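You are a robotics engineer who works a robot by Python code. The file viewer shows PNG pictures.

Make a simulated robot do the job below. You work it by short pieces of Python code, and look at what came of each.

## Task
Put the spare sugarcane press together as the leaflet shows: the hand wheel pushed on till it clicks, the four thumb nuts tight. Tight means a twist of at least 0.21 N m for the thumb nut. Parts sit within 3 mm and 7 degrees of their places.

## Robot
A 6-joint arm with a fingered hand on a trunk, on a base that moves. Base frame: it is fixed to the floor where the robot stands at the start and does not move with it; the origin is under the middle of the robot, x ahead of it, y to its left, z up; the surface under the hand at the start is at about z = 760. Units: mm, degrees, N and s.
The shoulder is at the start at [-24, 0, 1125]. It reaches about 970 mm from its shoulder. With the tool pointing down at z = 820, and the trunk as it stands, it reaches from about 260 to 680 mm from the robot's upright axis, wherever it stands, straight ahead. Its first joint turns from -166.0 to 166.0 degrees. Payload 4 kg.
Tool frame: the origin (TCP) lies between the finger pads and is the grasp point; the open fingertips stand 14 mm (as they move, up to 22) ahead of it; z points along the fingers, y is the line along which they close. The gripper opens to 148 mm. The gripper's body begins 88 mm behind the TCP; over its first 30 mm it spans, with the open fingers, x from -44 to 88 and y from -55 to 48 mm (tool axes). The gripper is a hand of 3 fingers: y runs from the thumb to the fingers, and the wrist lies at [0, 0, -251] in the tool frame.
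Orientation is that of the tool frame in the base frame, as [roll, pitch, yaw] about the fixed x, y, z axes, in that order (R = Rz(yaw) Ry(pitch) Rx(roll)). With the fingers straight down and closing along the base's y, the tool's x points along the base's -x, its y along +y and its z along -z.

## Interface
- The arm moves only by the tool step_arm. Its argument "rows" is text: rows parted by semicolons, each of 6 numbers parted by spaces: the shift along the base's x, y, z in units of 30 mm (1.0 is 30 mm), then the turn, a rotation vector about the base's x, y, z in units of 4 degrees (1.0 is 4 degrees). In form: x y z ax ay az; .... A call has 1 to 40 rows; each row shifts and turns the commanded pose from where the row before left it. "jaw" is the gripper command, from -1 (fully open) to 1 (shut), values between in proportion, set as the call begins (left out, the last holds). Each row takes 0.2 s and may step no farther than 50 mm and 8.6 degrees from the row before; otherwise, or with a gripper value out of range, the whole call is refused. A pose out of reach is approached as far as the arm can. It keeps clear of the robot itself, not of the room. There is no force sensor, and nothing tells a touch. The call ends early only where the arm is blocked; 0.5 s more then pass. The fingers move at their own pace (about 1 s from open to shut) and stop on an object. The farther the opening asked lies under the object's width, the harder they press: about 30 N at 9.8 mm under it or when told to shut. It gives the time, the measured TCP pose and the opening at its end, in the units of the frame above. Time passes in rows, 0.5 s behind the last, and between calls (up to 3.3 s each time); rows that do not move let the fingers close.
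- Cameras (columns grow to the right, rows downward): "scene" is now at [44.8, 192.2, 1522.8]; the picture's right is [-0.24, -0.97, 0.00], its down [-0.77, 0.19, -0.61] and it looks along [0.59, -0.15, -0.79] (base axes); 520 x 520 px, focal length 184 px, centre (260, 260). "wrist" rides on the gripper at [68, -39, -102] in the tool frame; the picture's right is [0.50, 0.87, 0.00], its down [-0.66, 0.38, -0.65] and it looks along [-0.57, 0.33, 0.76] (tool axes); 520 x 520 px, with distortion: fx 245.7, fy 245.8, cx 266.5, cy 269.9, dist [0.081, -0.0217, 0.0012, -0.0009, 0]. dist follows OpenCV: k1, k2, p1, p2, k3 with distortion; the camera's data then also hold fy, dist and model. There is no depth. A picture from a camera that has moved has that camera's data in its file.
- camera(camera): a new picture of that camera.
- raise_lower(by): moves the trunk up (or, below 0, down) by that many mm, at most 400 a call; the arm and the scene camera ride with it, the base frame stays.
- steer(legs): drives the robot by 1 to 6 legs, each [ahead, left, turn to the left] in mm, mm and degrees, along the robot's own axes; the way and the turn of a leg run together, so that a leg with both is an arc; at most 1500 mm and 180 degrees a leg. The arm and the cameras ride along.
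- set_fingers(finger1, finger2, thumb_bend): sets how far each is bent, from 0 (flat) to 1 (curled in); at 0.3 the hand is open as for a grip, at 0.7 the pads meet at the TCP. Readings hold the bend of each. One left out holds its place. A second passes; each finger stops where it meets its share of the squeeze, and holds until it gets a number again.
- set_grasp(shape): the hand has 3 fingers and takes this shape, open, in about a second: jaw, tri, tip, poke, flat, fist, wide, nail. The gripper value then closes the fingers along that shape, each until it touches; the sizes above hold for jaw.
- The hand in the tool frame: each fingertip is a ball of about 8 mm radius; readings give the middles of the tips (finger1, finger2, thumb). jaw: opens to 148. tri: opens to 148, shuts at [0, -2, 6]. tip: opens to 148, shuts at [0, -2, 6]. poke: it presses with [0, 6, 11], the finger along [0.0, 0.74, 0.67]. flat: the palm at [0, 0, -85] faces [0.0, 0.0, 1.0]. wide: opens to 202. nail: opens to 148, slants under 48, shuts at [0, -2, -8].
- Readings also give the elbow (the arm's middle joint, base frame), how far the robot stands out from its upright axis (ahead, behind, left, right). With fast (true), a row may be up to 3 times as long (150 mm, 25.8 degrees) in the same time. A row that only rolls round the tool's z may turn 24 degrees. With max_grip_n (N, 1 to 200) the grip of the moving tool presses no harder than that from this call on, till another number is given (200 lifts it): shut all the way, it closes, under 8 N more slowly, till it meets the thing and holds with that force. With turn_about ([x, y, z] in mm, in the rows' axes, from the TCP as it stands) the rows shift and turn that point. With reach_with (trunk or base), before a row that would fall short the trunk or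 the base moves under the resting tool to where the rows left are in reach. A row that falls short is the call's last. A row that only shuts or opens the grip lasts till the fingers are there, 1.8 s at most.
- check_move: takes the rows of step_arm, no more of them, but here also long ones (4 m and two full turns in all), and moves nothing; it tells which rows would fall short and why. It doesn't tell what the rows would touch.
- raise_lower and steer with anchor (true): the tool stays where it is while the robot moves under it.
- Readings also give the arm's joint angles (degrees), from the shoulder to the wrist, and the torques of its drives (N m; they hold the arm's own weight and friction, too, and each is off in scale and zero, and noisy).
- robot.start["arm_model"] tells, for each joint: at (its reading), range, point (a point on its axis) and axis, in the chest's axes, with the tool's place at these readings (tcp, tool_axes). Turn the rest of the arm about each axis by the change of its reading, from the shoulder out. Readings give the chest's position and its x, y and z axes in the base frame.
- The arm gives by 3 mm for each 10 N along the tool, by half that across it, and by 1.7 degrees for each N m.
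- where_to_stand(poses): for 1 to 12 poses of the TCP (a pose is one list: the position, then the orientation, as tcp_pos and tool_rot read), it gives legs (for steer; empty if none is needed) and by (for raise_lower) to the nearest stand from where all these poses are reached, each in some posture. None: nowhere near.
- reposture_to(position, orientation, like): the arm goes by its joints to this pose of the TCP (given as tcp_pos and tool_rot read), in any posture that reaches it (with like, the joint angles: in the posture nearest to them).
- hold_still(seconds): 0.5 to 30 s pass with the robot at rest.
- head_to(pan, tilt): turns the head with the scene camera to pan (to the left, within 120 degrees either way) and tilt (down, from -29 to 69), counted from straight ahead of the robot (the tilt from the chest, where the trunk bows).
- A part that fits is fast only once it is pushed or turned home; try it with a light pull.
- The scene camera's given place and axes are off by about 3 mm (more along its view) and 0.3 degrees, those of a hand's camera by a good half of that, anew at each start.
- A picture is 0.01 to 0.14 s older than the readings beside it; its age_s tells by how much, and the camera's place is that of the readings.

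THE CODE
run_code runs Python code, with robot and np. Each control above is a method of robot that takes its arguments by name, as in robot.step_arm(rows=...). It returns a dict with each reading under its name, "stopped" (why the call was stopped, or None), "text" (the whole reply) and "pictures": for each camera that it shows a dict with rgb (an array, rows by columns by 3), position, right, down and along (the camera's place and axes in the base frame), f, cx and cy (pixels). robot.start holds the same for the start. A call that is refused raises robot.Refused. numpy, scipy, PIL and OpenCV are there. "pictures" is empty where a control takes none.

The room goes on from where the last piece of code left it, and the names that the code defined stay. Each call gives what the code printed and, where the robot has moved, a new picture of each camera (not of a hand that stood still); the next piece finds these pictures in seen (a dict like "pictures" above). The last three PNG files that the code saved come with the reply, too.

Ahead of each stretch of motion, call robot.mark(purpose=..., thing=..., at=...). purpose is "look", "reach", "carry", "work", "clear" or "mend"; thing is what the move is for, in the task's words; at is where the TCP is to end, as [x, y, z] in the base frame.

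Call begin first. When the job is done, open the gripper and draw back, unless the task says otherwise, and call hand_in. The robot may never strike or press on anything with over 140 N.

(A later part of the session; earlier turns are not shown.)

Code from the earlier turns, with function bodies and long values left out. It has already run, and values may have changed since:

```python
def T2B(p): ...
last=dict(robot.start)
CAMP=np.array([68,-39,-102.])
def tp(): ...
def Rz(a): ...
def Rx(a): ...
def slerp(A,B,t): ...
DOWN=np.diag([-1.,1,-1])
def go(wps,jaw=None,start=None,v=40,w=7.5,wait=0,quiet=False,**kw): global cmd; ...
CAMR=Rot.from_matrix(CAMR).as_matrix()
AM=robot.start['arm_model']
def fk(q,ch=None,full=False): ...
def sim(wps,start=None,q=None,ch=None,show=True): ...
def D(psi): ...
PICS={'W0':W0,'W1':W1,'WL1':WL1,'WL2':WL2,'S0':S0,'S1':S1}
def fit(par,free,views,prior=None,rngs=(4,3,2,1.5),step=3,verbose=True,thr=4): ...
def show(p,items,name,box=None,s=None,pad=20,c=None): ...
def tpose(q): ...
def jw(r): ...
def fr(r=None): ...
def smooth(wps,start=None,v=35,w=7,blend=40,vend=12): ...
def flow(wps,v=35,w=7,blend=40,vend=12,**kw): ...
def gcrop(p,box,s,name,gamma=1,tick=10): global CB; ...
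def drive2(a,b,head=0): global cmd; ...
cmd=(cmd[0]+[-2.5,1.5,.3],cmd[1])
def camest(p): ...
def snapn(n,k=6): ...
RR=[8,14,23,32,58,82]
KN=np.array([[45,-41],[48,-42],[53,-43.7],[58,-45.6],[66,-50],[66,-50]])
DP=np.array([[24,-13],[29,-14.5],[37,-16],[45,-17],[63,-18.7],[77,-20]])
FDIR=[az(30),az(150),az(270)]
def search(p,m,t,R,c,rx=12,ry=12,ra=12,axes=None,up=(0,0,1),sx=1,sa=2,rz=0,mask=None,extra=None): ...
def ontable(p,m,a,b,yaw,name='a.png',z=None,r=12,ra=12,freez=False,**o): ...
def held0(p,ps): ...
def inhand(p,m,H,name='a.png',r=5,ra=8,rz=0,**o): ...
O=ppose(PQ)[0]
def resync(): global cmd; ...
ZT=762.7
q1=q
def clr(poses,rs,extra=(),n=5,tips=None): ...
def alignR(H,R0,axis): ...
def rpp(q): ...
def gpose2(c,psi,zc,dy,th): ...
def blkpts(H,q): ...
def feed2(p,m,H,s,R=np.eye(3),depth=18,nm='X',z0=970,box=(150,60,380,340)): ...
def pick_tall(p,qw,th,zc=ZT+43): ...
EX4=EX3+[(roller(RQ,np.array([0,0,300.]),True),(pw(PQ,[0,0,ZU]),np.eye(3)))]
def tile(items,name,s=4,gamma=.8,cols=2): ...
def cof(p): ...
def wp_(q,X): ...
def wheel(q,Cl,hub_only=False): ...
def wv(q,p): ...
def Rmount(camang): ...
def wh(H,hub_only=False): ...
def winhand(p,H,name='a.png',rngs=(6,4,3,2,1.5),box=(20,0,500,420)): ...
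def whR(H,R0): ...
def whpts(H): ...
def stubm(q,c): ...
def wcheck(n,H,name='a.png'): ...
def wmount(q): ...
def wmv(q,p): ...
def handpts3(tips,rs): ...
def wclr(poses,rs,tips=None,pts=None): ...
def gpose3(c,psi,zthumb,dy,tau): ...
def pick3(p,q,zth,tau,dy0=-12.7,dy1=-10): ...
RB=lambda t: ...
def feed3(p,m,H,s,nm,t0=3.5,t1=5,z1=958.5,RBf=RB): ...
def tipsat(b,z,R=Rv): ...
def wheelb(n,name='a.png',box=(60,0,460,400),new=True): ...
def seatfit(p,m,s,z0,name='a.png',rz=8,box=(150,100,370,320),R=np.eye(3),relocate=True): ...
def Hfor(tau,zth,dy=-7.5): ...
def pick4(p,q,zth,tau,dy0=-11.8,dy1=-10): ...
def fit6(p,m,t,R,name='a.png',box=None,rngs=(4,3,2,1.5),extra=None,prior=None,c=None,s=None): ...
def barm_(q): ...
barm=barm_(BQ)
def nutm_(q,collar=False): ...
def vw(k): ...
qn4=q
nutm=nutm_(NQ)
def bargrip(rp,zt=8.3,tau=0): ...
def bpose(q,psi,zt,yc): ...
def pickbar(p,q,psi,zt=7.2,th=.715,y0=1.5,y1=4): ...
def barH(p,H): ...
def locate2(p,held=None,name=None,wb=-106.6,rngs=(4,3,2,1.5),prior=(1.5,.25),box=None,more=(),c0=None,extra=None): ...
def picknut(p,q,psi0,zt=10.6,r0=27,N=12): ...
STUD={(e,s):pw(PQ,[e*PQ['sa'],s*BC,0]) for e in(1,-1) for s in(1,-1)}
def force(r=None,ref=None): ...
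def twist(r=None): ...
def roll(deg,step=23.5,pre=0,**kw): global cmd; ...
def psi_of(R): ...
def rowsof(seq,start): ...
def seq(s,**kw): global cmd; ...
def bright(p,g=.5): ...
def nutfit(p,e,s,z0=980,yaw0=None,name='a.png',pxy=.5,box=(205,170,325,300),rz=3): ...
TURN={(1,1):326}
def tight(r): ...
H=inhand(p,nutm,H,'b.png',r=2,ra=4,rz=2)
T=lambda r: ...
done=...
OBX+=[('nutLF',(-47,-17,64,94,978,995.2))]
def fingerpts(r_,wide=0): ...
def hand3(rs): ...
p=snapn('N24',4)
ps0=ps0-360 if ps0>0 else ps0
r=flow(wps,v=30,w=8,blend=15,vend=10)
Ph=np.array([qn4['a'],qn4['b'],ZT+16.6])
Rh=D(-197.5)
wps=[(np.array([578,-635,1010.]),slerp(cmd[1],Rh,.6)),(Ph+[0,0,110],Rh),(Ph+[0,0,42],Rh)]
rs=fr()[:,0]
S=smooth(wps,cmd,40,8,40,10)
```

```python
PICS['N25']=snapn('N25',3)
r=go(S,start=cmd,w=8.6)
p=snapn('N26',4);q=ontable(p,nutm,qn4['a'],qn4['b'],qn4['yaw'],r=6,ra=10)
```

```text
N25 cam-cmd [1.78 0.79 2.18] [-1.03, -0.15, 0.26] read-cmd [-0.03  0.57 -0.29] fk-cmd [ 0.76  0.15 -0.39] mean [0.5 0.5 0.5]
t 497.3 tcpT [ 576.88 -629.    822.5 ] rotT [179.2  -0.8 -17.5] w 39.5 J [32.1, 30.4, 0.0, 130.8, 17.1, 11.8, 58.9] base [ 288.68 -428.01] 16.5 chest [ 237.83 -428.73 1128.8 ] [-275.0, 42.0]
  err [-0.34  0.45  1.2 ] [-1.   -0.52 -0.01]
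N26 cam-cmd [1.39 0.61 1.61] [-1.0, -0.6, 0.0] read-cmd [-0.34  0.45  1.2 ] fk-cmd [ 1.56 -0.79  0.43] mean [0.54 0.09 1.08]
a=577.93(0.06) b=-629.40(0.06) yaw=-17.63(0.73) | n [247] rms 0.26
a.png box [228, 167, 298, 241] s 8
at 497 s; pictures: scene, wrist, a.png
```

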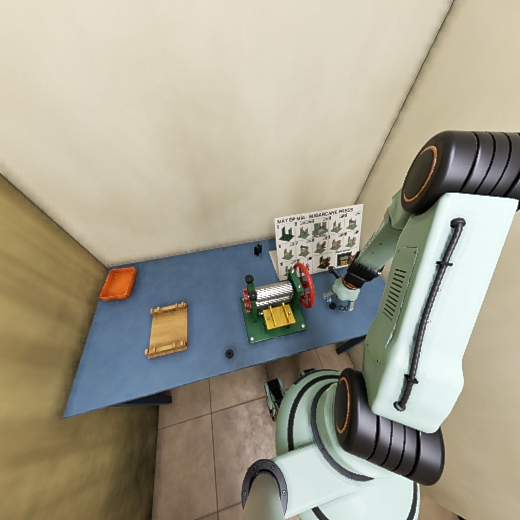

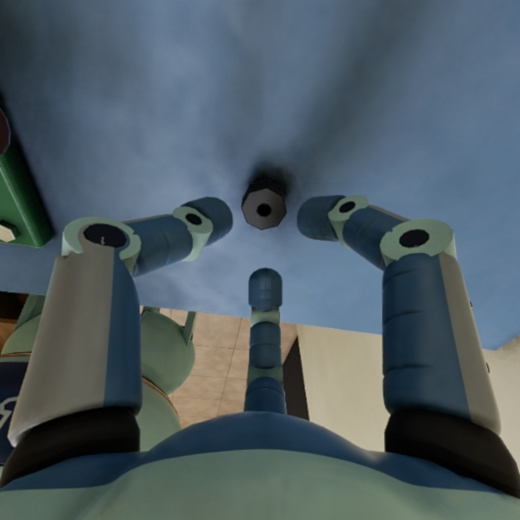

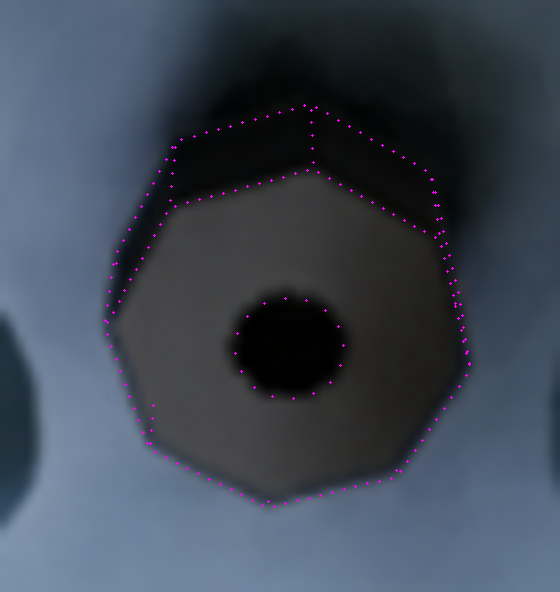

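```python
picknut(p,q,-197.5,zt=11.3)
p=snapn('N27');H0=held0(p,tpose(q));print(H0[0]);H=inhand(bright(p),nutm,H0,None,r=2,ra=6,rz=2)
assert 24<last['grip_width']<29
tips=np.array(last['fingertips']);rs=fr()[:,0]
Rt=D(-187);Pt=STUD[1,-1]+[-1.2,-.3,1018]
wps=[(cmd[0]+[0,-2,150],cmd[1]),(np.array([600,-590,1062.]),slerp(cmd[1],Rt,.5)),(Pt+[-6,-6,42],Rt),(Pt+[0,0,10],Rt),(Pt,Rt)]
sim(wps,start=cmd)
S=smooth(wps,cmd,42,7,40,8);c1=clr(S,rs,tips=tips);w1=wclr(S,rs,tips);w2=wclr(S,None,pts=np.array([[0,0,10,17,0]]));print(len(S),c1,w1,w2)
assert w1[0]>6 and w2[0]>6
robot.mark(purpose='carry',thing='thumb nut',at=T2B(Pt-[0,0,18]).tolist())
r=go(S,start=cmd,w=8.6);print(r['fingertips']);free=last
p=snapn('N28');H=inhand(p,nutm,H,'b.png',r=2,ra=4,rz=2)
RBm=[(barm,(O+[-.2,-79.2,969.2],np.eye(3)))]
locate2(p,(nutm,H),'a.png',wb=None,more=RBm,extra=EX4,box=(150,60,420,340))
```

```text
psi -197.6279212292076
t 498.7 tcpT [ 576.68 -627.58  778.3 ] rotT [179.6  -0.3 -17.6] w 39.5 J [31.7, 37.7, 0.0, 128.9, 29.6, 7.5, 46.6] base [ 288.59 -427.98] 16.5 chest [ 237.8  -428.82 1128.8 ] [-275.0, 42.0]
  err [-0.71  1.91 -0.62] [-1.17 -0.59  0.03]
[[23.9, 13.8, 6.8], [-23.4, 12.8, 6.4], [0.6, -26.4, 6.1]]
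[0.64, 0.64, 0.63] [[16.6, 10.1, 5.1], [-15.7, 10.1, 5.2], [-0.7, -19.5, 6.3]] 25.2 500.2
N27 cam-cmd [1.64 1.09 0.35] [-1.09, -0.68, 0.24] read-cmd [-0.61  1.88 -0.42] fk-cmd [ 0.73  0.66 -0.95] mean [ 0.25  1.21 -0.34]
[ 0.59  0.97 15.88]
x=2.74(0.35) y=-1.10(0.27) z=13.65(0.48) u=0.46(0.88) v=1.60(0.70) w=2.23(0.64) | n [82] rms 0.18
H [ 2.74 -1.1  13.65] [  2.4   -0.7  178.38]
[ 577.39 -631.49  928.92] [ 34.22  14.62 129.37   9.03  30.78  65.73] 
[ 600. -590. 1062.] [ 27.94  -1.19 122.09   4.71  52.84  71.63] 
[ 656.97 -450.49 1060.  ] [  3.35   0.77 118.92   0.56  52.73  93.25] 
[ 662.97 -444.49 1028.  ] [  2.34   4.35 120.39   0.42  47.68  94.32] 
[ 662.97 -444.49 1018.  ] [  2.33   5.31 121.08   0.43  46.02  94.31] 
17 [('stud/tip', 15.8), ('barR/tip', 24.8), ('blueR/tip', 35.3), ('post/tip', 35.5), ('stud/mid', 39.6)] (12.6, 'tip', [14.0, -88.0, 1013.0]) (11.4, 'tip', [31.0, -79.0, 1008.0])
t 504.0 tcpT [ 663.83 -443.57 1018.4 ] rotT [179.2  -0.9  -6.8] w 25.1 J [1.6, 5.3, 0.0, 121.4, -1.0, 44.9, 95.9] base [ 288.68 -428.01] 16.5 chest [ 237.93 -428.75 1128.8 ] [-275.0, 42.0]
  err [0.87 0.92 0.4 ] [-0.9  -0.8   0.19]
[[16.4, 9.7, 5.3], [-17.0, 8.3, 5.0], [0.3, -20.5, 6.4]]
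N28 cam-cmd [ 3.54  1.71 -0.53] [-0.8, -0.86, 0.24] read-cmd [0.87 0.92 0.4 ] fk-cmd [ 2.48  0.63 -1.5 ] mean [ 1.96  1.09 -0.54]
x=1.17(0.42) y=-0.42(0.32) z=15.70(0.55) u=-1.32(1.12) v=-0.97(0.95) w=1.58(0.87) | n [84] rms 0.28
b.png box [214, 190, 312, 290] s 8
H [ 1.17 -0.42 15.7 ] [  0.81   1.29 177.96]
Ax=0.44(0.22) Ay=-0.30(0.28) Az=-0.77(0.25) Au=0.03(0.05) Av=0.35(0.04) Aw=-0.36(0.05) | n [351, 60] rms 0.34
tool [ 664.56 -443.21 1017.1 ] tool-cmd [1.59, 1.27, -0.9] [-0.53, -0.25, -0.19]
held rel press [33.64, -78.01, 1001.41] [-1.35, -0.8, -5.07]
a.png box [150, 60, 420, 340] s 4.29
at 504 s; pictures: scene, wrist, b.png, a.png
```

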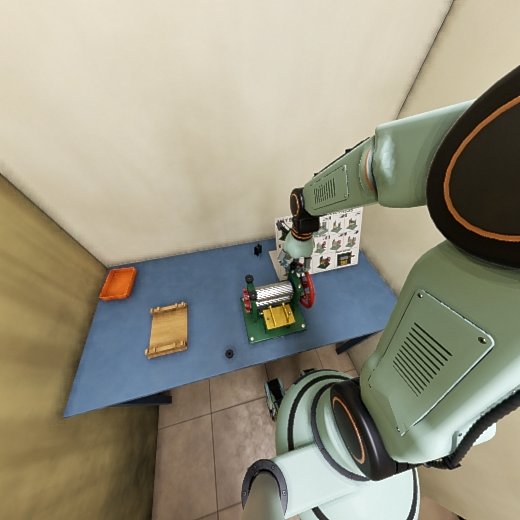

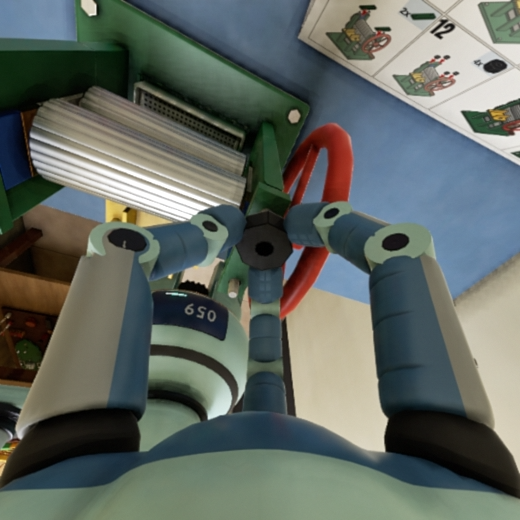

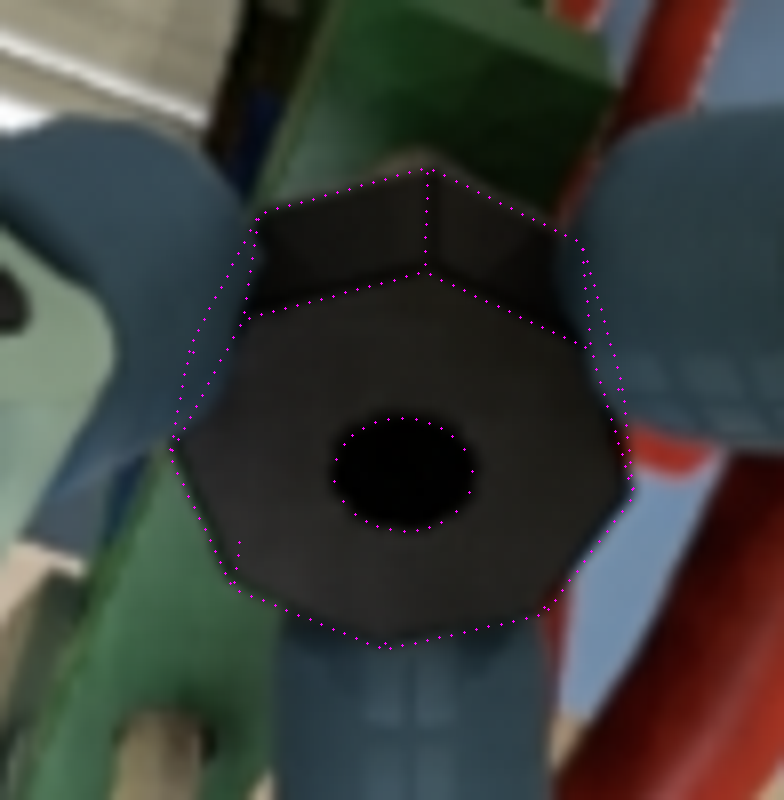

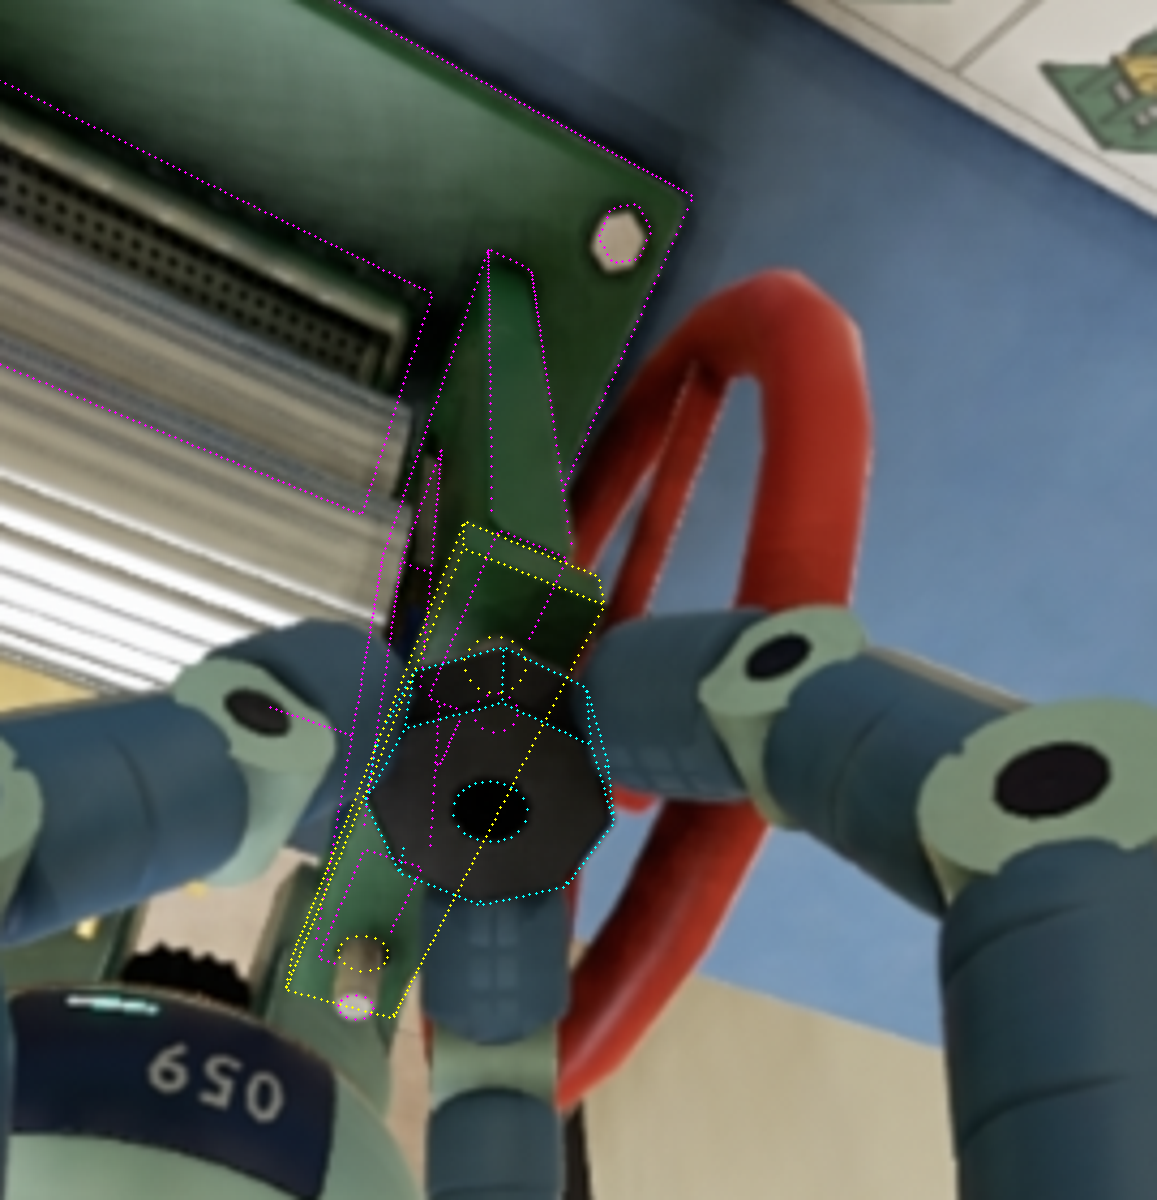

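```python
P0=cmd[0]+[-1.1,-1.1,0]
r=seq([(P0-[0,0,6.5],cmd[1],3.3),(P0-[0,0,13],cmd[1],2.2)]);print(r['fingertips'])
if force(r,free)[2]<4 and tp()[0][2]-cmd[0][2]<2.2:
    r=seq([(np.r_[P0[:2],997],cmd[1],2.3)]);print(r['fingertips'])
p=snapn('N29',4);locate2(p,(nutm,H),'a.png',wb=None,more=RBm,extra=EX4,box=(150,60,420,340))
```

```text
t 505.6 q6 95.6 T6 -0.05 twist [0.6 4.  0.8] r [19.1 18.9 20.5] err [-0.4  0.4 -2. ] [-0.91, -0.9, 0.19] F [ 1.  -1.2  1. ] None
[[16.4, 9.7, 5.3], [-17.0, 8.3, 5.0], [0.3, -20.5, 6.4]]
t 506.7 q6 95.5 T6 -0.1 twist [0.6 3.2 0.8] r [19.1 19.1 20.6] err [-0.3  1.1  0.5] [-0.91, -0.9, 0.19] F [ 1.2 -0.5  5. ] None
[[16.4, 9.7, 5.3], [-17.0, 8.6, 4.7], [0.3, -20.6, 4.9]]
N29 cam-cmd [1.44 0.85 1.96] [-0.77, -0.93, 0.22] read-cmd [-0.28  1.13  0.5 ] fk-cmd [ 1.38 -0.67  0.68] mean [0.51 0.43 1.05]
Ax=0.90(0.21) Ay=-0.26(0.24) Az=-0.33(0.24) Au=-0.00(0.05) Av=0.28(0.04) Aw=-0.37(0.05) | n [348, 64] rms 0.34
tool [ 662.58 -444.97  998.06] tool-cmd [0.71, 0.62, 1.06] [-0.54, -0.37, -0.21]
held rel press [31.7, -79.78, 982.37] [-1.35, -0.92, -5.09]
a.png box [150, 60, 420, 340] s 4.29
at 507 s; pictures: scene, wrist, a.png
```

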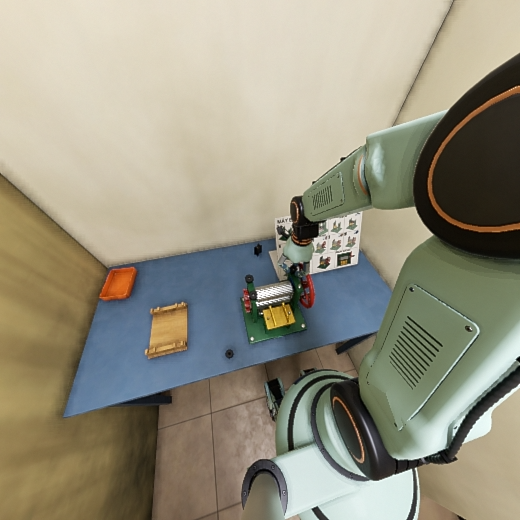

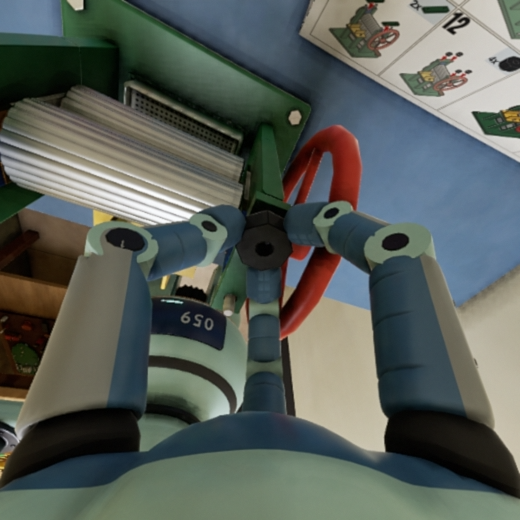

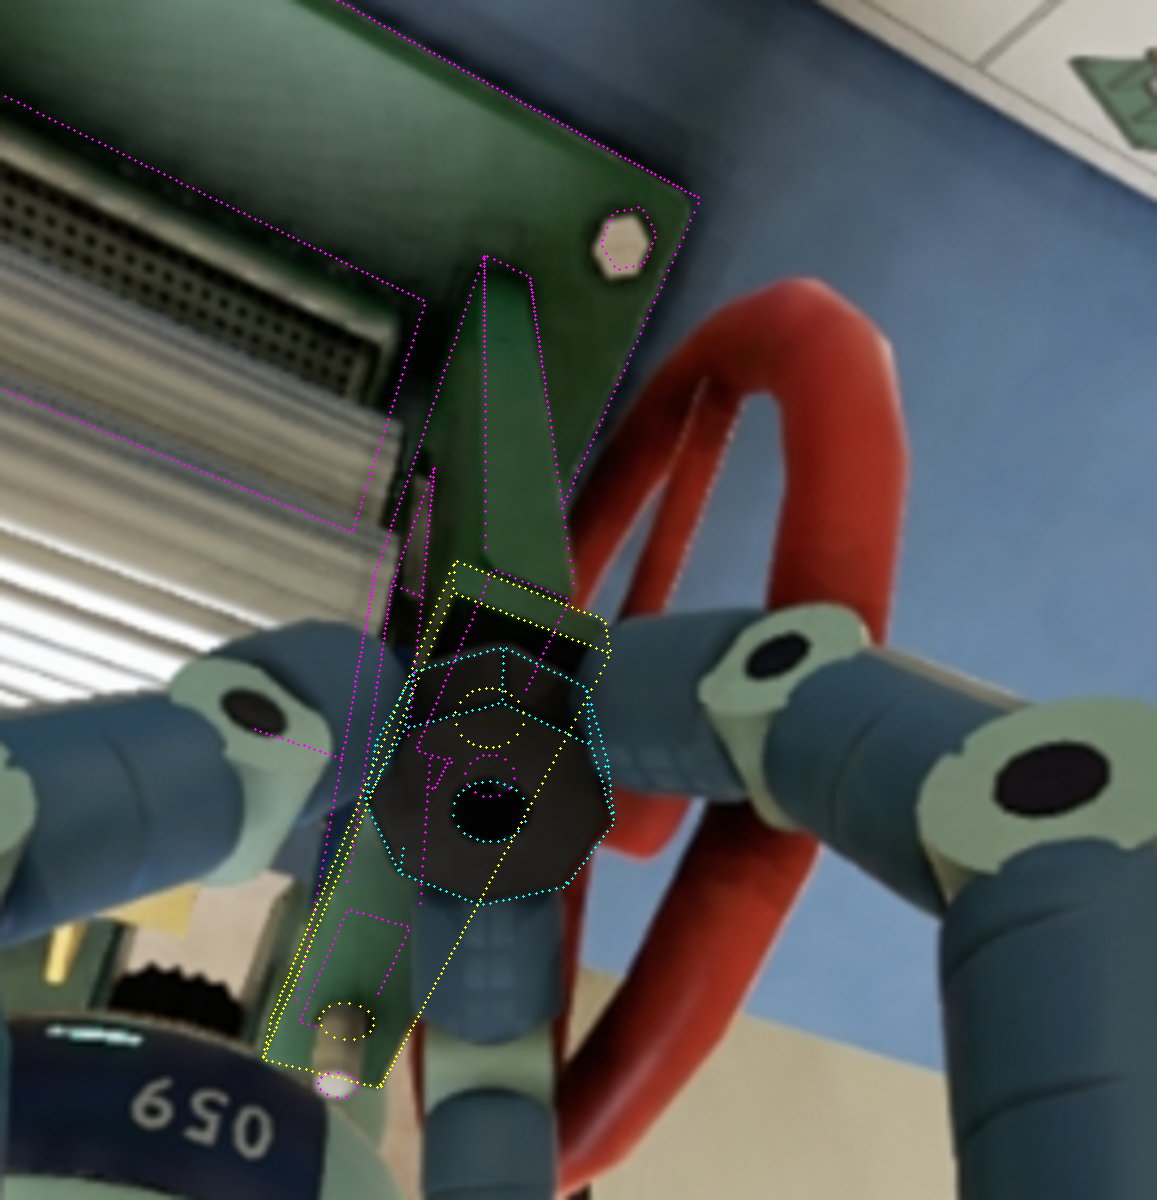

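```python
robot.mark(purpose='work',thing='thumb nut',at=T2B(cmd[0]+[.85,.7,14]).tolist())
PX=cmd[0]+[.85,.7,0];PX[2]=0
r=seq([('z',),(PX+[0,0,1016],cmd[1],10)],jaw=jw(24))
r=seq([(PX+[0,0,1018],cmd[1]),('r',-260)],jaw=1);free=last;print(r['fingertips'],psi_of(cmd[1]))
p=snapn('N30',5);locate2(p,None,None,wb=None,more=RBm,extra=EX4);qn=nutfit(p,1,-1,z0=982.4,box=(190,160,340,310))
```

```text
t 508.2 q6 95.7 T6 -0.07 twist [-0.6  1.   0. ] r [21.8 22.3 23.1] err [ 0.2  1.3 -1.3] [-0.91, -0.9, 0.19] F [-0.4  0.1  2.3] None
t 511.3 q6 -165.0 T6 0.0 twist [ 1.1 -3.1 -1.8] r [6.8 5.5 6.3] err [-0.4  0.7 -0. ] [-0.73, 1.06, 0.29] F [ 0.5 -2.2  0.4] None
[[5.8, 3.5, 6.0], [-4.6, 3.0, 7.6], [-0.2, -6.3, 6.6]] 73.00000000000001
N30 cam-cmd [2.19 1.03 0.3 ] [-0.67, 0.9, 0.38] read-cmd [-0.42  0.73 -0.  ] fk-cmd [ 0.72 -0.28 -1.2 ] mean [ 0.5   0.49 -0.3 ]
Ax=1.05(0.28) Ay=0.46(0.23) Az=0.61(0.27) Au=0.17(0.05) Av=0.06(0.07) Aw=0.08(0.06) | n [221, 106] rms 0.30
tool [ 664.05 -443.66 1018.55] tool-cmd [1.33, 1.23, 0.55] [-0.3, 0.7, 0.35]
a=664.61(0.14) b=-444.25(0.38) z=984.59(0.81) yaw=-6.76(0.88) | n [133] rms 0.34
a.png box [190, 160, 340, 310] s 8
at 511 s; pictures: scene, wrist, a.png
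```

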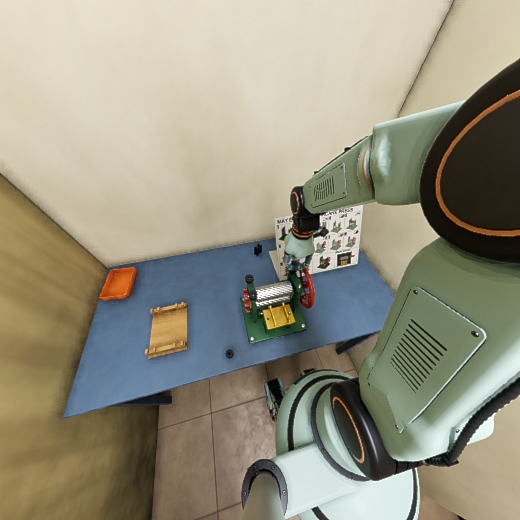

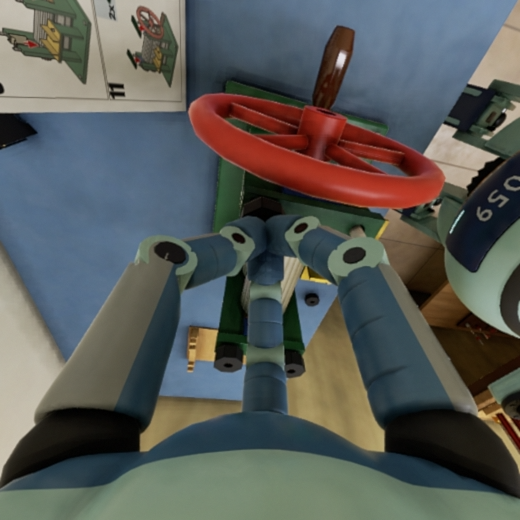

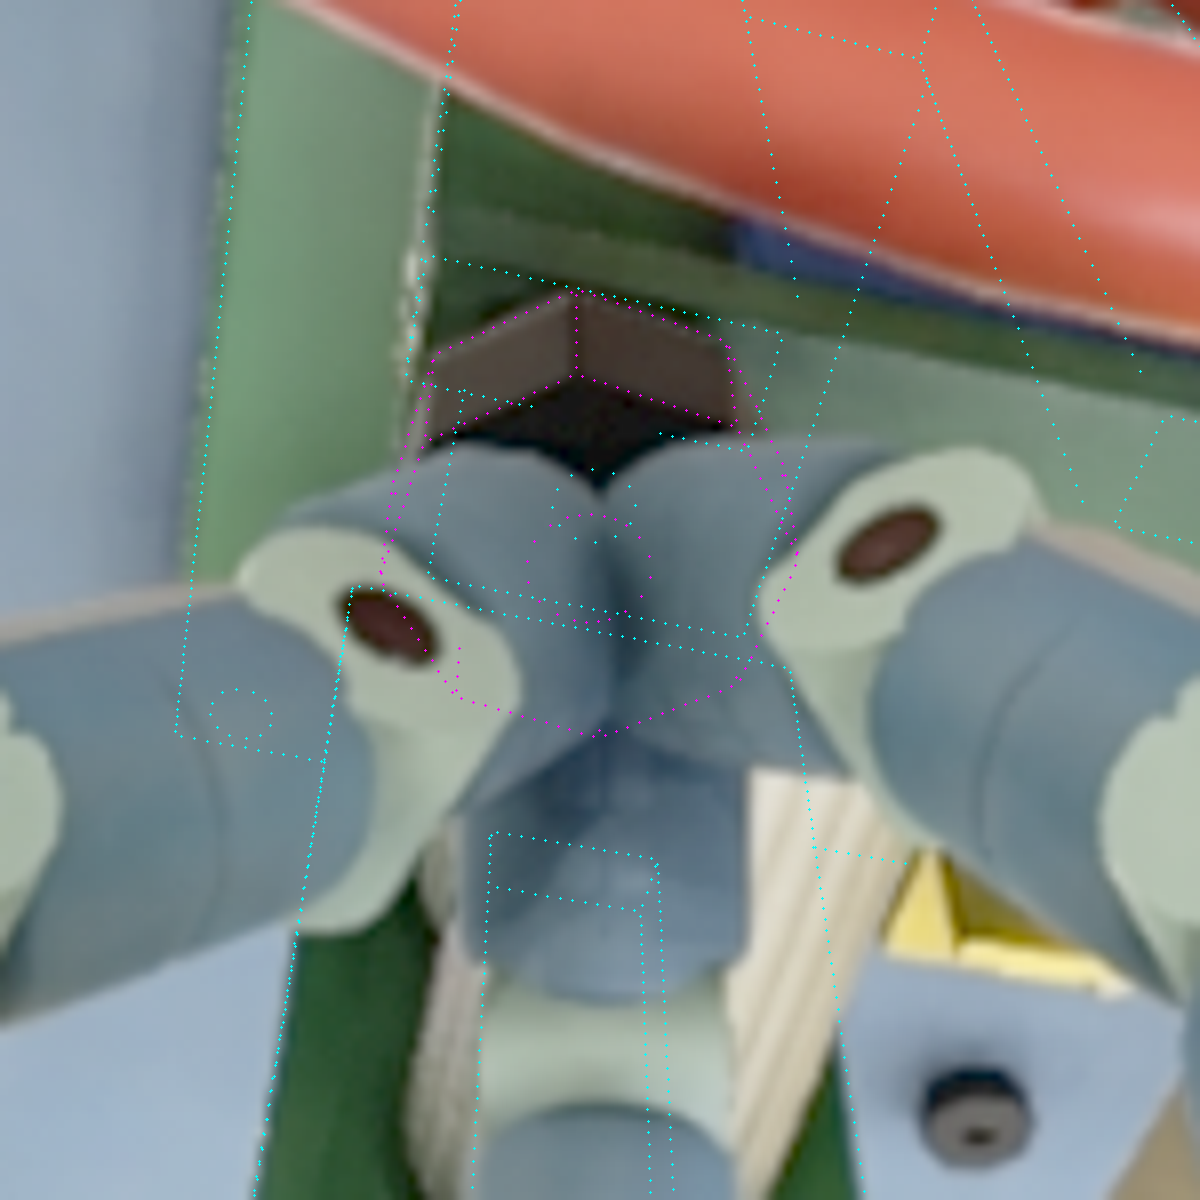

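```python
def nutyaw(p,e,s,z,name='a.png'):
    """nut's yaw (mod 45) in the table frame from its near corner, nut held on the stud's axis"""
    c=cof(p);pb=bright(p);t0=STUD[e,s]+[0,0,z]
    t,R=search(pb,nutm,t0,np.eye(3),c,1,1,22,rz=2,sa=2,sx=1)
    q=dict(a=t0[0],b=t0[1],z=t[2],yaw=np.degrees(np.arctan2(R[1,0],R[0,0])))
    q=fit(q,['a','b','z','yaw'],[(pb,lambda q:(nutm,tpose(q),c),{})],step=.7,rngs=(3,2,1.5),prior=dict(a=.15,b=.15))
    if name: show(pb,[(nutm,tpose(q),c)],name,box=(210,170,320,270),s=8)
    return q
q0=nutyaw(p,1,-1,983,None)
r=seq([(PX+[0,0,1013.5],cmd[1],5),(PX+[0,0,1009.8],cmd[1],2),('r',112)]);print(r['fingertips'])
p=snapn('N31',5);locate2(p,None,None,wb=None,more=RBm,extra=EX4);q1=nutyaw(p,1,-1,982.5)
print('turned mod 45:',(q0['yaw']-q1['yaw'])%45,'hand',112%45)
```

```text
a=664.27(0.10) b=-444.17(0.14) z=984.35(0.32) yaw=-4.45(0.65) | n [201] rms 0.36
Traceback (most recent call last):
  File "code269", line 10, in <module>
    r=seq([(PX+[0,0,1013.5],cmd[1],5),(PX+[0,0,1009.8],cmd[1],2),('r',112)]);print(r['fingertips'])
  File "code250", line 15, in seq
    print('t',r['t'],'q6',r['joint angles'][-1],'T6',r['joint torques'][-1],'twist',twist().round(1),'r',fr()[:,0].round(1),'err',(P-cmd[0]).round(1),Rot.from_matrix(R@cmd[1].T).as_rotvec(degrees=True).round(2).tolist(),'F',force(r,free).round(1),r['stopped'])
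                                                                                                                                                                                                                                ~~~~~^^^^^^^^
  File "code243", line 4, in force
    r=r or last;q=np.array(r['joint angles'],float);J=[];P0,R0=fk(q)
                                                               ~~^^^
  File "code12", line 16, in fk
    Ri=Rot.from_rotvec(a*np.radians(q[i]-q0[i])).as_matrix()
                                         ~~^^^
KeyError: 0
at 513 s; pictures: scene, wrist
```

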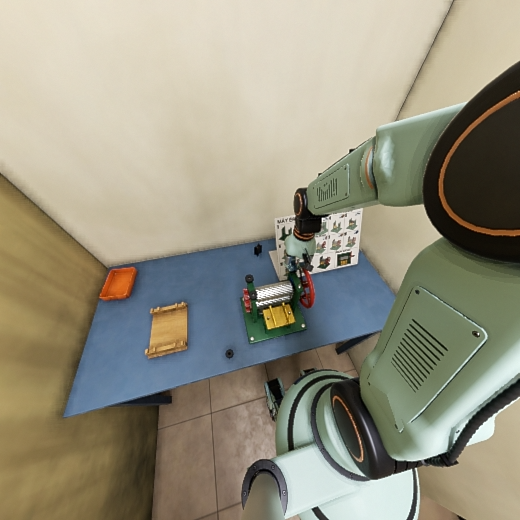

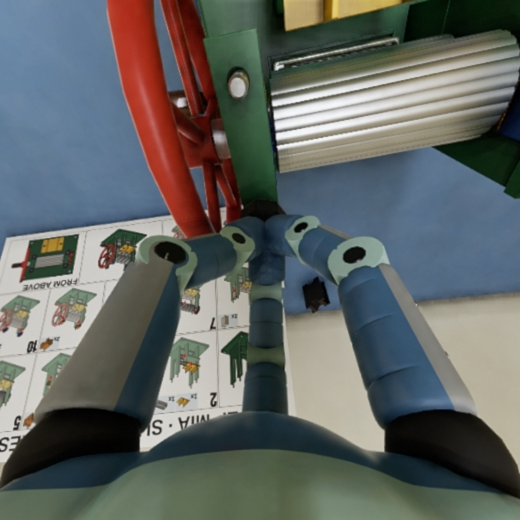

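```python
qa=q0
q0=np.array(AM['at'],float)
r=last;print(fk(r['joint angles'])[0]-cmd[0],tp()[0]-cmd[0],r['joint angles'],r['joint torques'][-1],force(r,free),r['fingertips'])
p=snapn('N31',5);locate2(p,None,None,wb=None,more=RBm,extra=EX4);qb=nutyaw(p,1,-1,982.5)
print('turned mod 45:',(qa['yaw']-qb['yaw'])%45,'hand',112%45)
```

```text
[2.54 0.73 3.74] [-0.14  2.01  3.9 ] [3.1, 5.9, 0.0, 121.2, 2.3, 45.0, -56.2] 0.07 [ 1.1   3.1  12.61] [[5.8, 3.5, 6.0], [-4.9, 3.9, 5.3], [-0.2, -6.3, 6.6]]
N31 cam-cmd [2.71 0.3  3.97] [1.08, -0.21, 0.48] read-cmd [-0.14  2.01  3.9 ] fk-cmd [2.54 0.73 3.74] mean [1.37 1.01 3.87]
Ax=2.60(0.14) Ay=-0.85(0.18) Az=-1.82(0.43) Au=0.36(0.06) Av=0.53(0.04) Aw=0.15(0.05) | n [97, 188] rms 0.34
tool [ 665.76 -443.87 1011.09] tool-cmd [3.04, 1.02, 1.29] [1.12, 0.39, 0.49]
a=664.16(0.14) b=-444.17(0.08) z=981.10(0.35) yaw=26.26(0.61) | n [210] rms 0.33
a.png box [210, 170, 320, 270] s 8
turned mod 45: 14.282600378496234 hand 22
at 513 s; pictures: a.png
```

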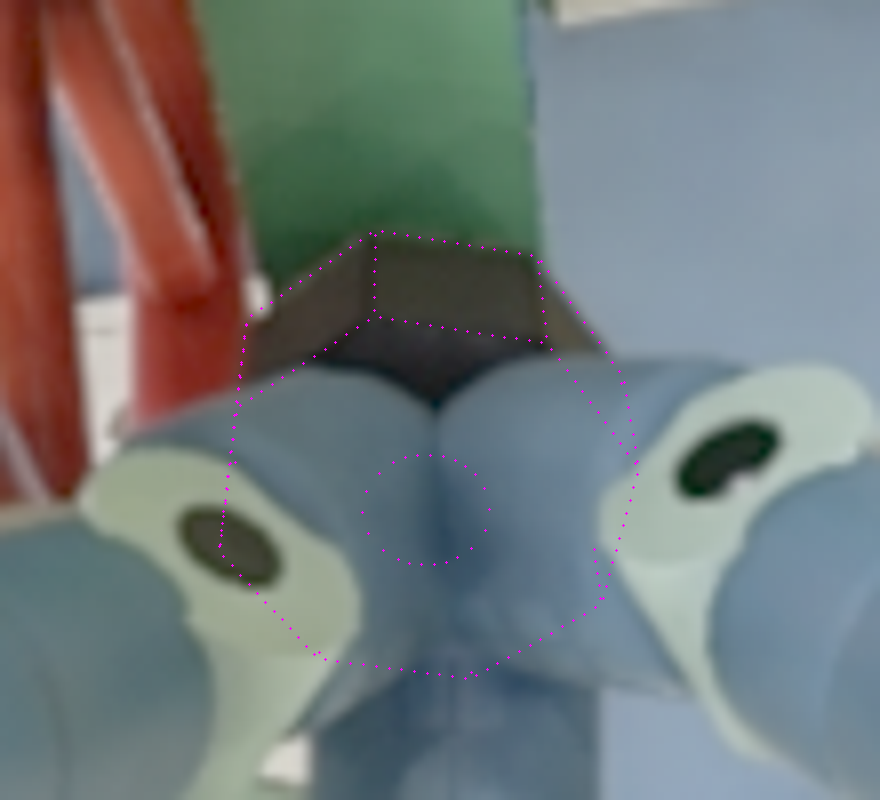

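```python
r=seq([('r',110)]);print(r['fingertips'])
p=snapn('N32',5);locate2(p,None,None,wb=None,more=RBm,extra=EX4);qc=nutyaw(p,1,-1,982)
print('turned mod 45:',(qb['yaw']-qc['yaw'])%45,'hand',110%45)
```

```text
t 514.9 q6 56.5 T6 0.01 twist [ 1.1 -8.5 -1.8] r [6.8 6.3 6.3] err [1.3 0.  3.3] [-0.27, -1.1, 0.19] F [ 0.7  0.6 13.2] None
[[5.8, 3.5, 6.0], [-4.9, 3.9, 5.3], [-0.2, -6.3, 6.6]]
N32 cam-cmd [2.25 0.03 5.1 ] [-0.29, -1.01, 0.3] read-cmd [1.25 0.03 3.3 ] fk-cmd [ 2.23 -1.32  3.14] mean [ 1.58 -0.42  3.85]
Ax=-1.36(0.25) Ay=-1.44(0.34) Az=-3.27(0.48) Au=-0.05(0.08) Av=-0.43(0.04) Aw=0.33(0.08) | n [225, 110] rms 0.31
tool [ 664.1  -447.04 1010.15] tool-cmd [1.38, -2.15, 0.35] [-0.25, -1.14, 0.55]
a=664.71(0.11) b=-444.42(0.13) z=981.61(0.32) yaw=20.33(0.58) | n [197] rms 0.41
a.png box [210, 170, 320, 270] s 8
turned mod 45: 5.933062132471697 hand 20
at 515 s; pictures: scene, wrist, a.png
```

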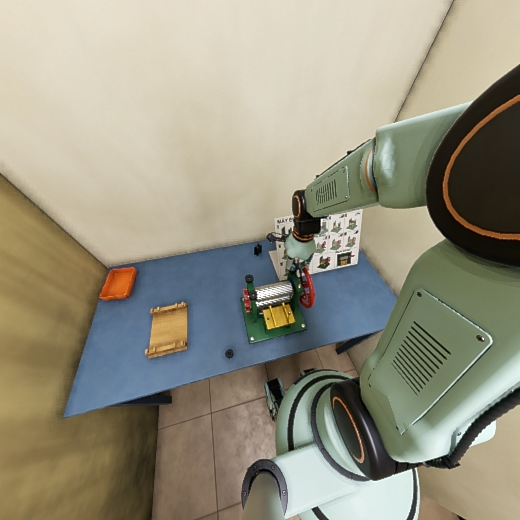

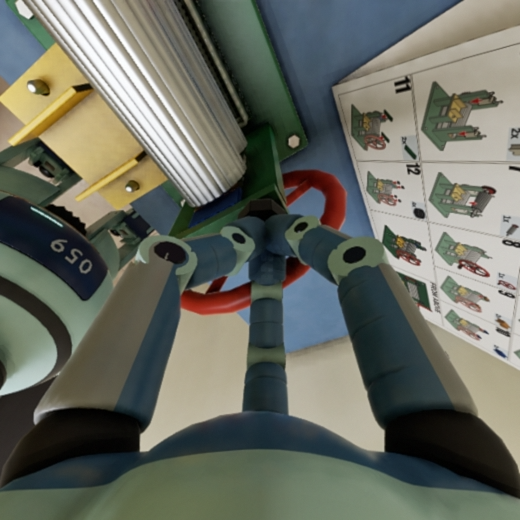

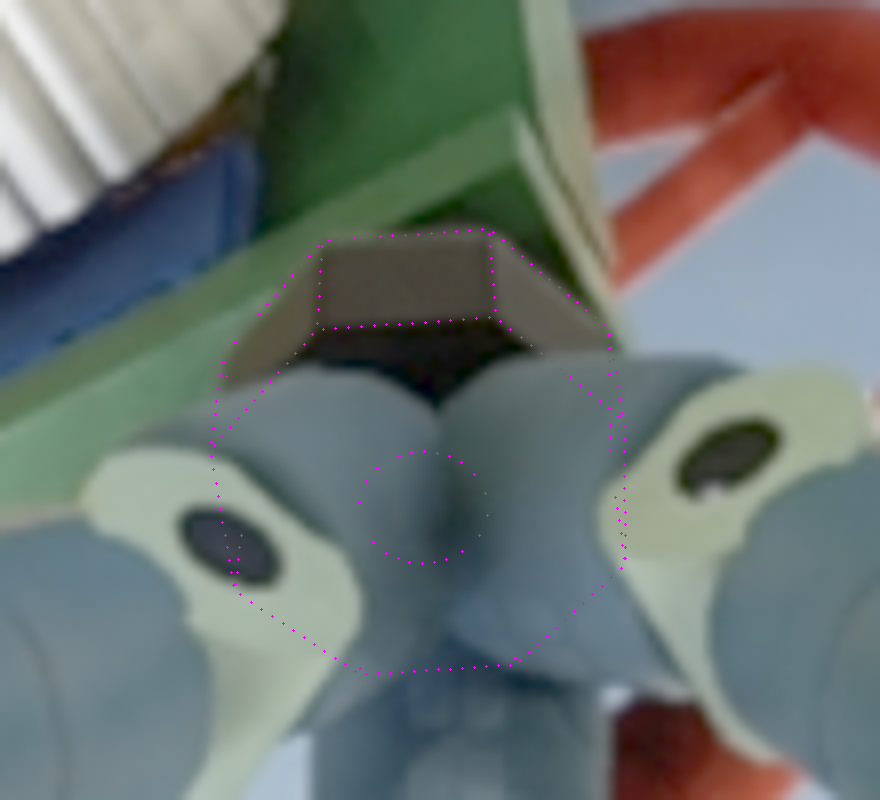

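```python
r=seq([('r',30)])
p=snapn('N33',5);p['cloc']=camest(p);p32=dict(PICS['N32']);p32['cloc']=camest(p32)
def nutyaw2(p,name=None):
    """nut's yaw in the tool frame (mod 45) with the tips on its top"""
    pb=bright(p);c=(CAMP,CAMR);t0=np.array([0,0,30.]);
    t,R=search(pb,nutm,t0,DOWN.T,c,3,3,22,rz=1,sa=2,sx=1)
    def ps(q): return np.array([q['x'],q['y'],q['z']]),Rz(q['w'])@R
    q=fit(dict(x=t[0],y=t[1],z=t[2],w=0),list('xyzw'),[(pb,lambda q:(nutm,ps(q),c),{})],step=.7,rngs=(3,2,1.5),prior=dict(z=.3),verbose=False)
    t,R=ps(q);y=np.degrees(np.arctan2(R[1,0],R[0,0]))%45
    if name: show(pb,[(nutm,(t,R),c)],name,box=(210,170,320,270),s=8)
    print('in tool',t,'yaw',round(y,1));return y
for k in ('N31','N32'): nutyaw2(PICS[k])
nutyaw2(p,'a.png')
```

```text
t 515.6 q6 87.5 T6 0.04 twist [ 1.1 -8.5 -1.8] r [6.8 6.3 6.3] err [ 1.4 -0.4  3.9] [-1.08, -1.02, 0.49] F [ 1.4 -2.1 11.3] None
N33 cam-cmd [ 0.85 -0.87  4.28] [-0.96, -1.05, 0.6] read-cmd [ 1.42 -0.44  3.9 ] fk-cmd [ 2.09 -1.31  3.24] mean [ 1.12 -0.88  3.81]
in tool [ 1.1  -1.92 28.96] yaw 26.5
in tool [ 0.87 -1.38 30.8 ] yaw 10.6
a.png box [210, 170, 320, 270] s 8
in tool [ 0.83 -1.82 30.78] yaw 12.6
at 516 s; pictures: scene, wrist, a.png
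```

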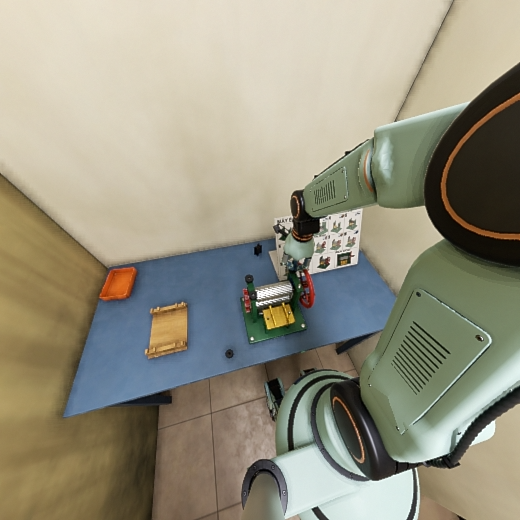

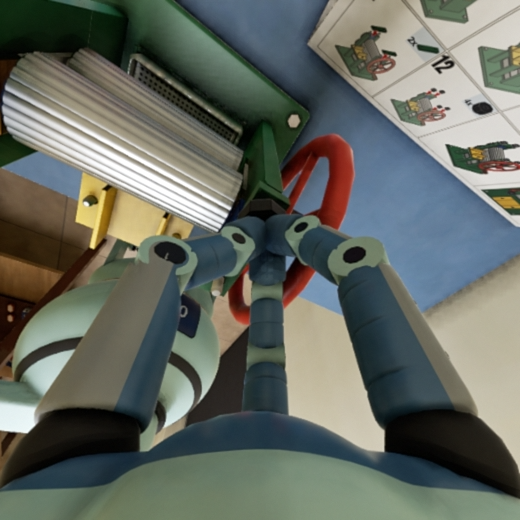

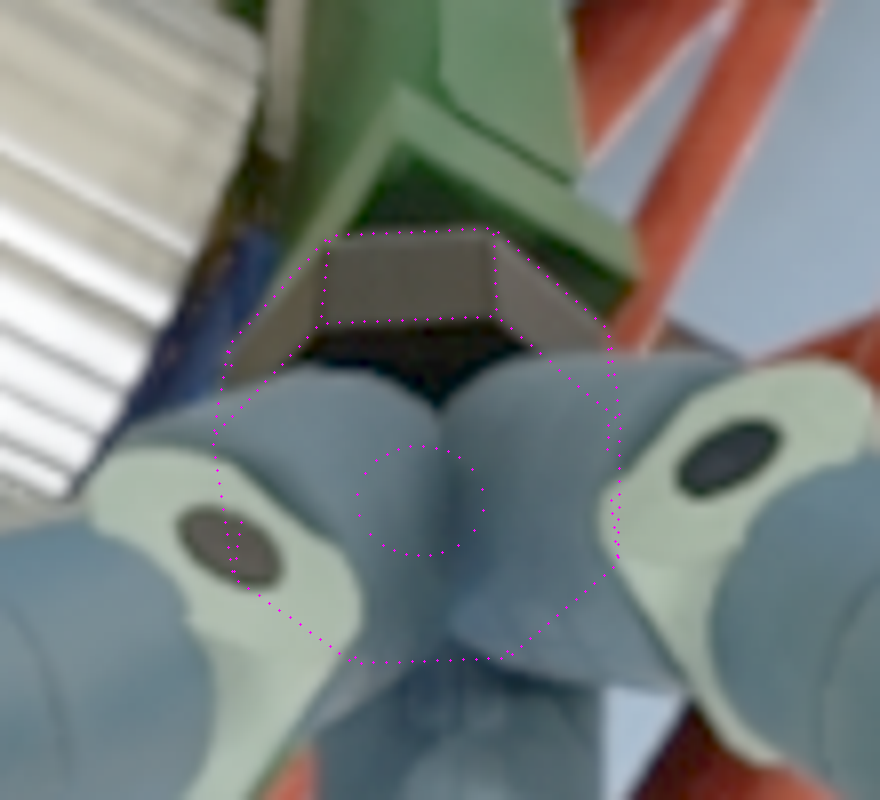

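```python
r=seq([('r',79)]);TURN[1,-1]=331
zc=1013.7-1.05   # commanded height at which the tips touch the nut
for k in range(2):
    Rk=cmd[1]
    r=seq([(PX+[0,0,zc+3.5],Rk,8),('r',-331),(PX+[0,0,zc],Rk@Rz(-331),5),(PX+[0,0,zc-3.9],Rk@Rz(-331),4),('r',331)]);TURN[1,-1]+=331;zc-=1.05
    print(r['fingertips'])
    assert not r['stopped']
p=snapn('N34',5);nutyaw2(p,'a.png');locate2(p,None,None,wb=None,more=RBm,extra=EX4);qc=nutyaw(p,1,-1,979.5,'b.png')
```

```text
t 516.8 q6 166.6 T6 0.01 twist [ 1.1 -8.5 -1.8] r [6.8 6.3 6.3] err [-0.1  0.6  4.1] [-1.01, 0.4, 0.4] F [-1.8 -0.6 11. ] None
t 524.0 q6 166.3 T6 0.0 twist [ 1.1 -8.5 -1.8] r [6.8 6.3 6.3] err [-0.3 -1.5  4.8] [-0.83, 0.54, 0.4] F [0.2 0.6 9.6] None
[[5.8, 3.5, 6.0], [-4.9, 3.9, 5.3], [-0.2, -6.3, 6.6]]
t 530.9 q6 165.9 T6 0.07 twist [ 1.1 -8.5 -1.8] r [6.8 6.3 6.3] err [-0.   0.6  3.2] [-0.83, 0.54, 0.5] F [-0.5 -0.3 10.5] None
[[5.8, 3.5, 6.0], [-4.9, 3.9, 5.3], [-0.2, -6.3, 6.6]]
N34 cam-cmd [0.75 0.81 4.76] [-0.72, 0.52, 0.62] read-cmd [-0.03  0.62  3.2 ] fk-cmd [0.69 0.03 3.55] mean [0.13 0.49 3.84]
a.png box [210, 170, 320, 270] s 8
in tool [ 0.56 -1.32 29.87] yaw 34.8
Ax=1.98(0.24) Ay=1.22(0.28) Az=3.44(0.33) Au=-0.43(0.06) Av=-0.17(0.06) Aw=0.57(0.10) | n [249, 57] rms 0.41
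tool [ 664.59 -444.45 1014.41] tool-cmd [1.87, 0.43, 6.71] [-0.93, 0.19, 1.0]
a=664.46(0.12) b=-444.06(0.13) z=980.58(0.36) yaw=24.96(0.51) | n [189] rms 0.43
b.png box [210, 170, 320, 270] s 8
at 531 s; pictures: scene, wrist, a.png, b.png
```

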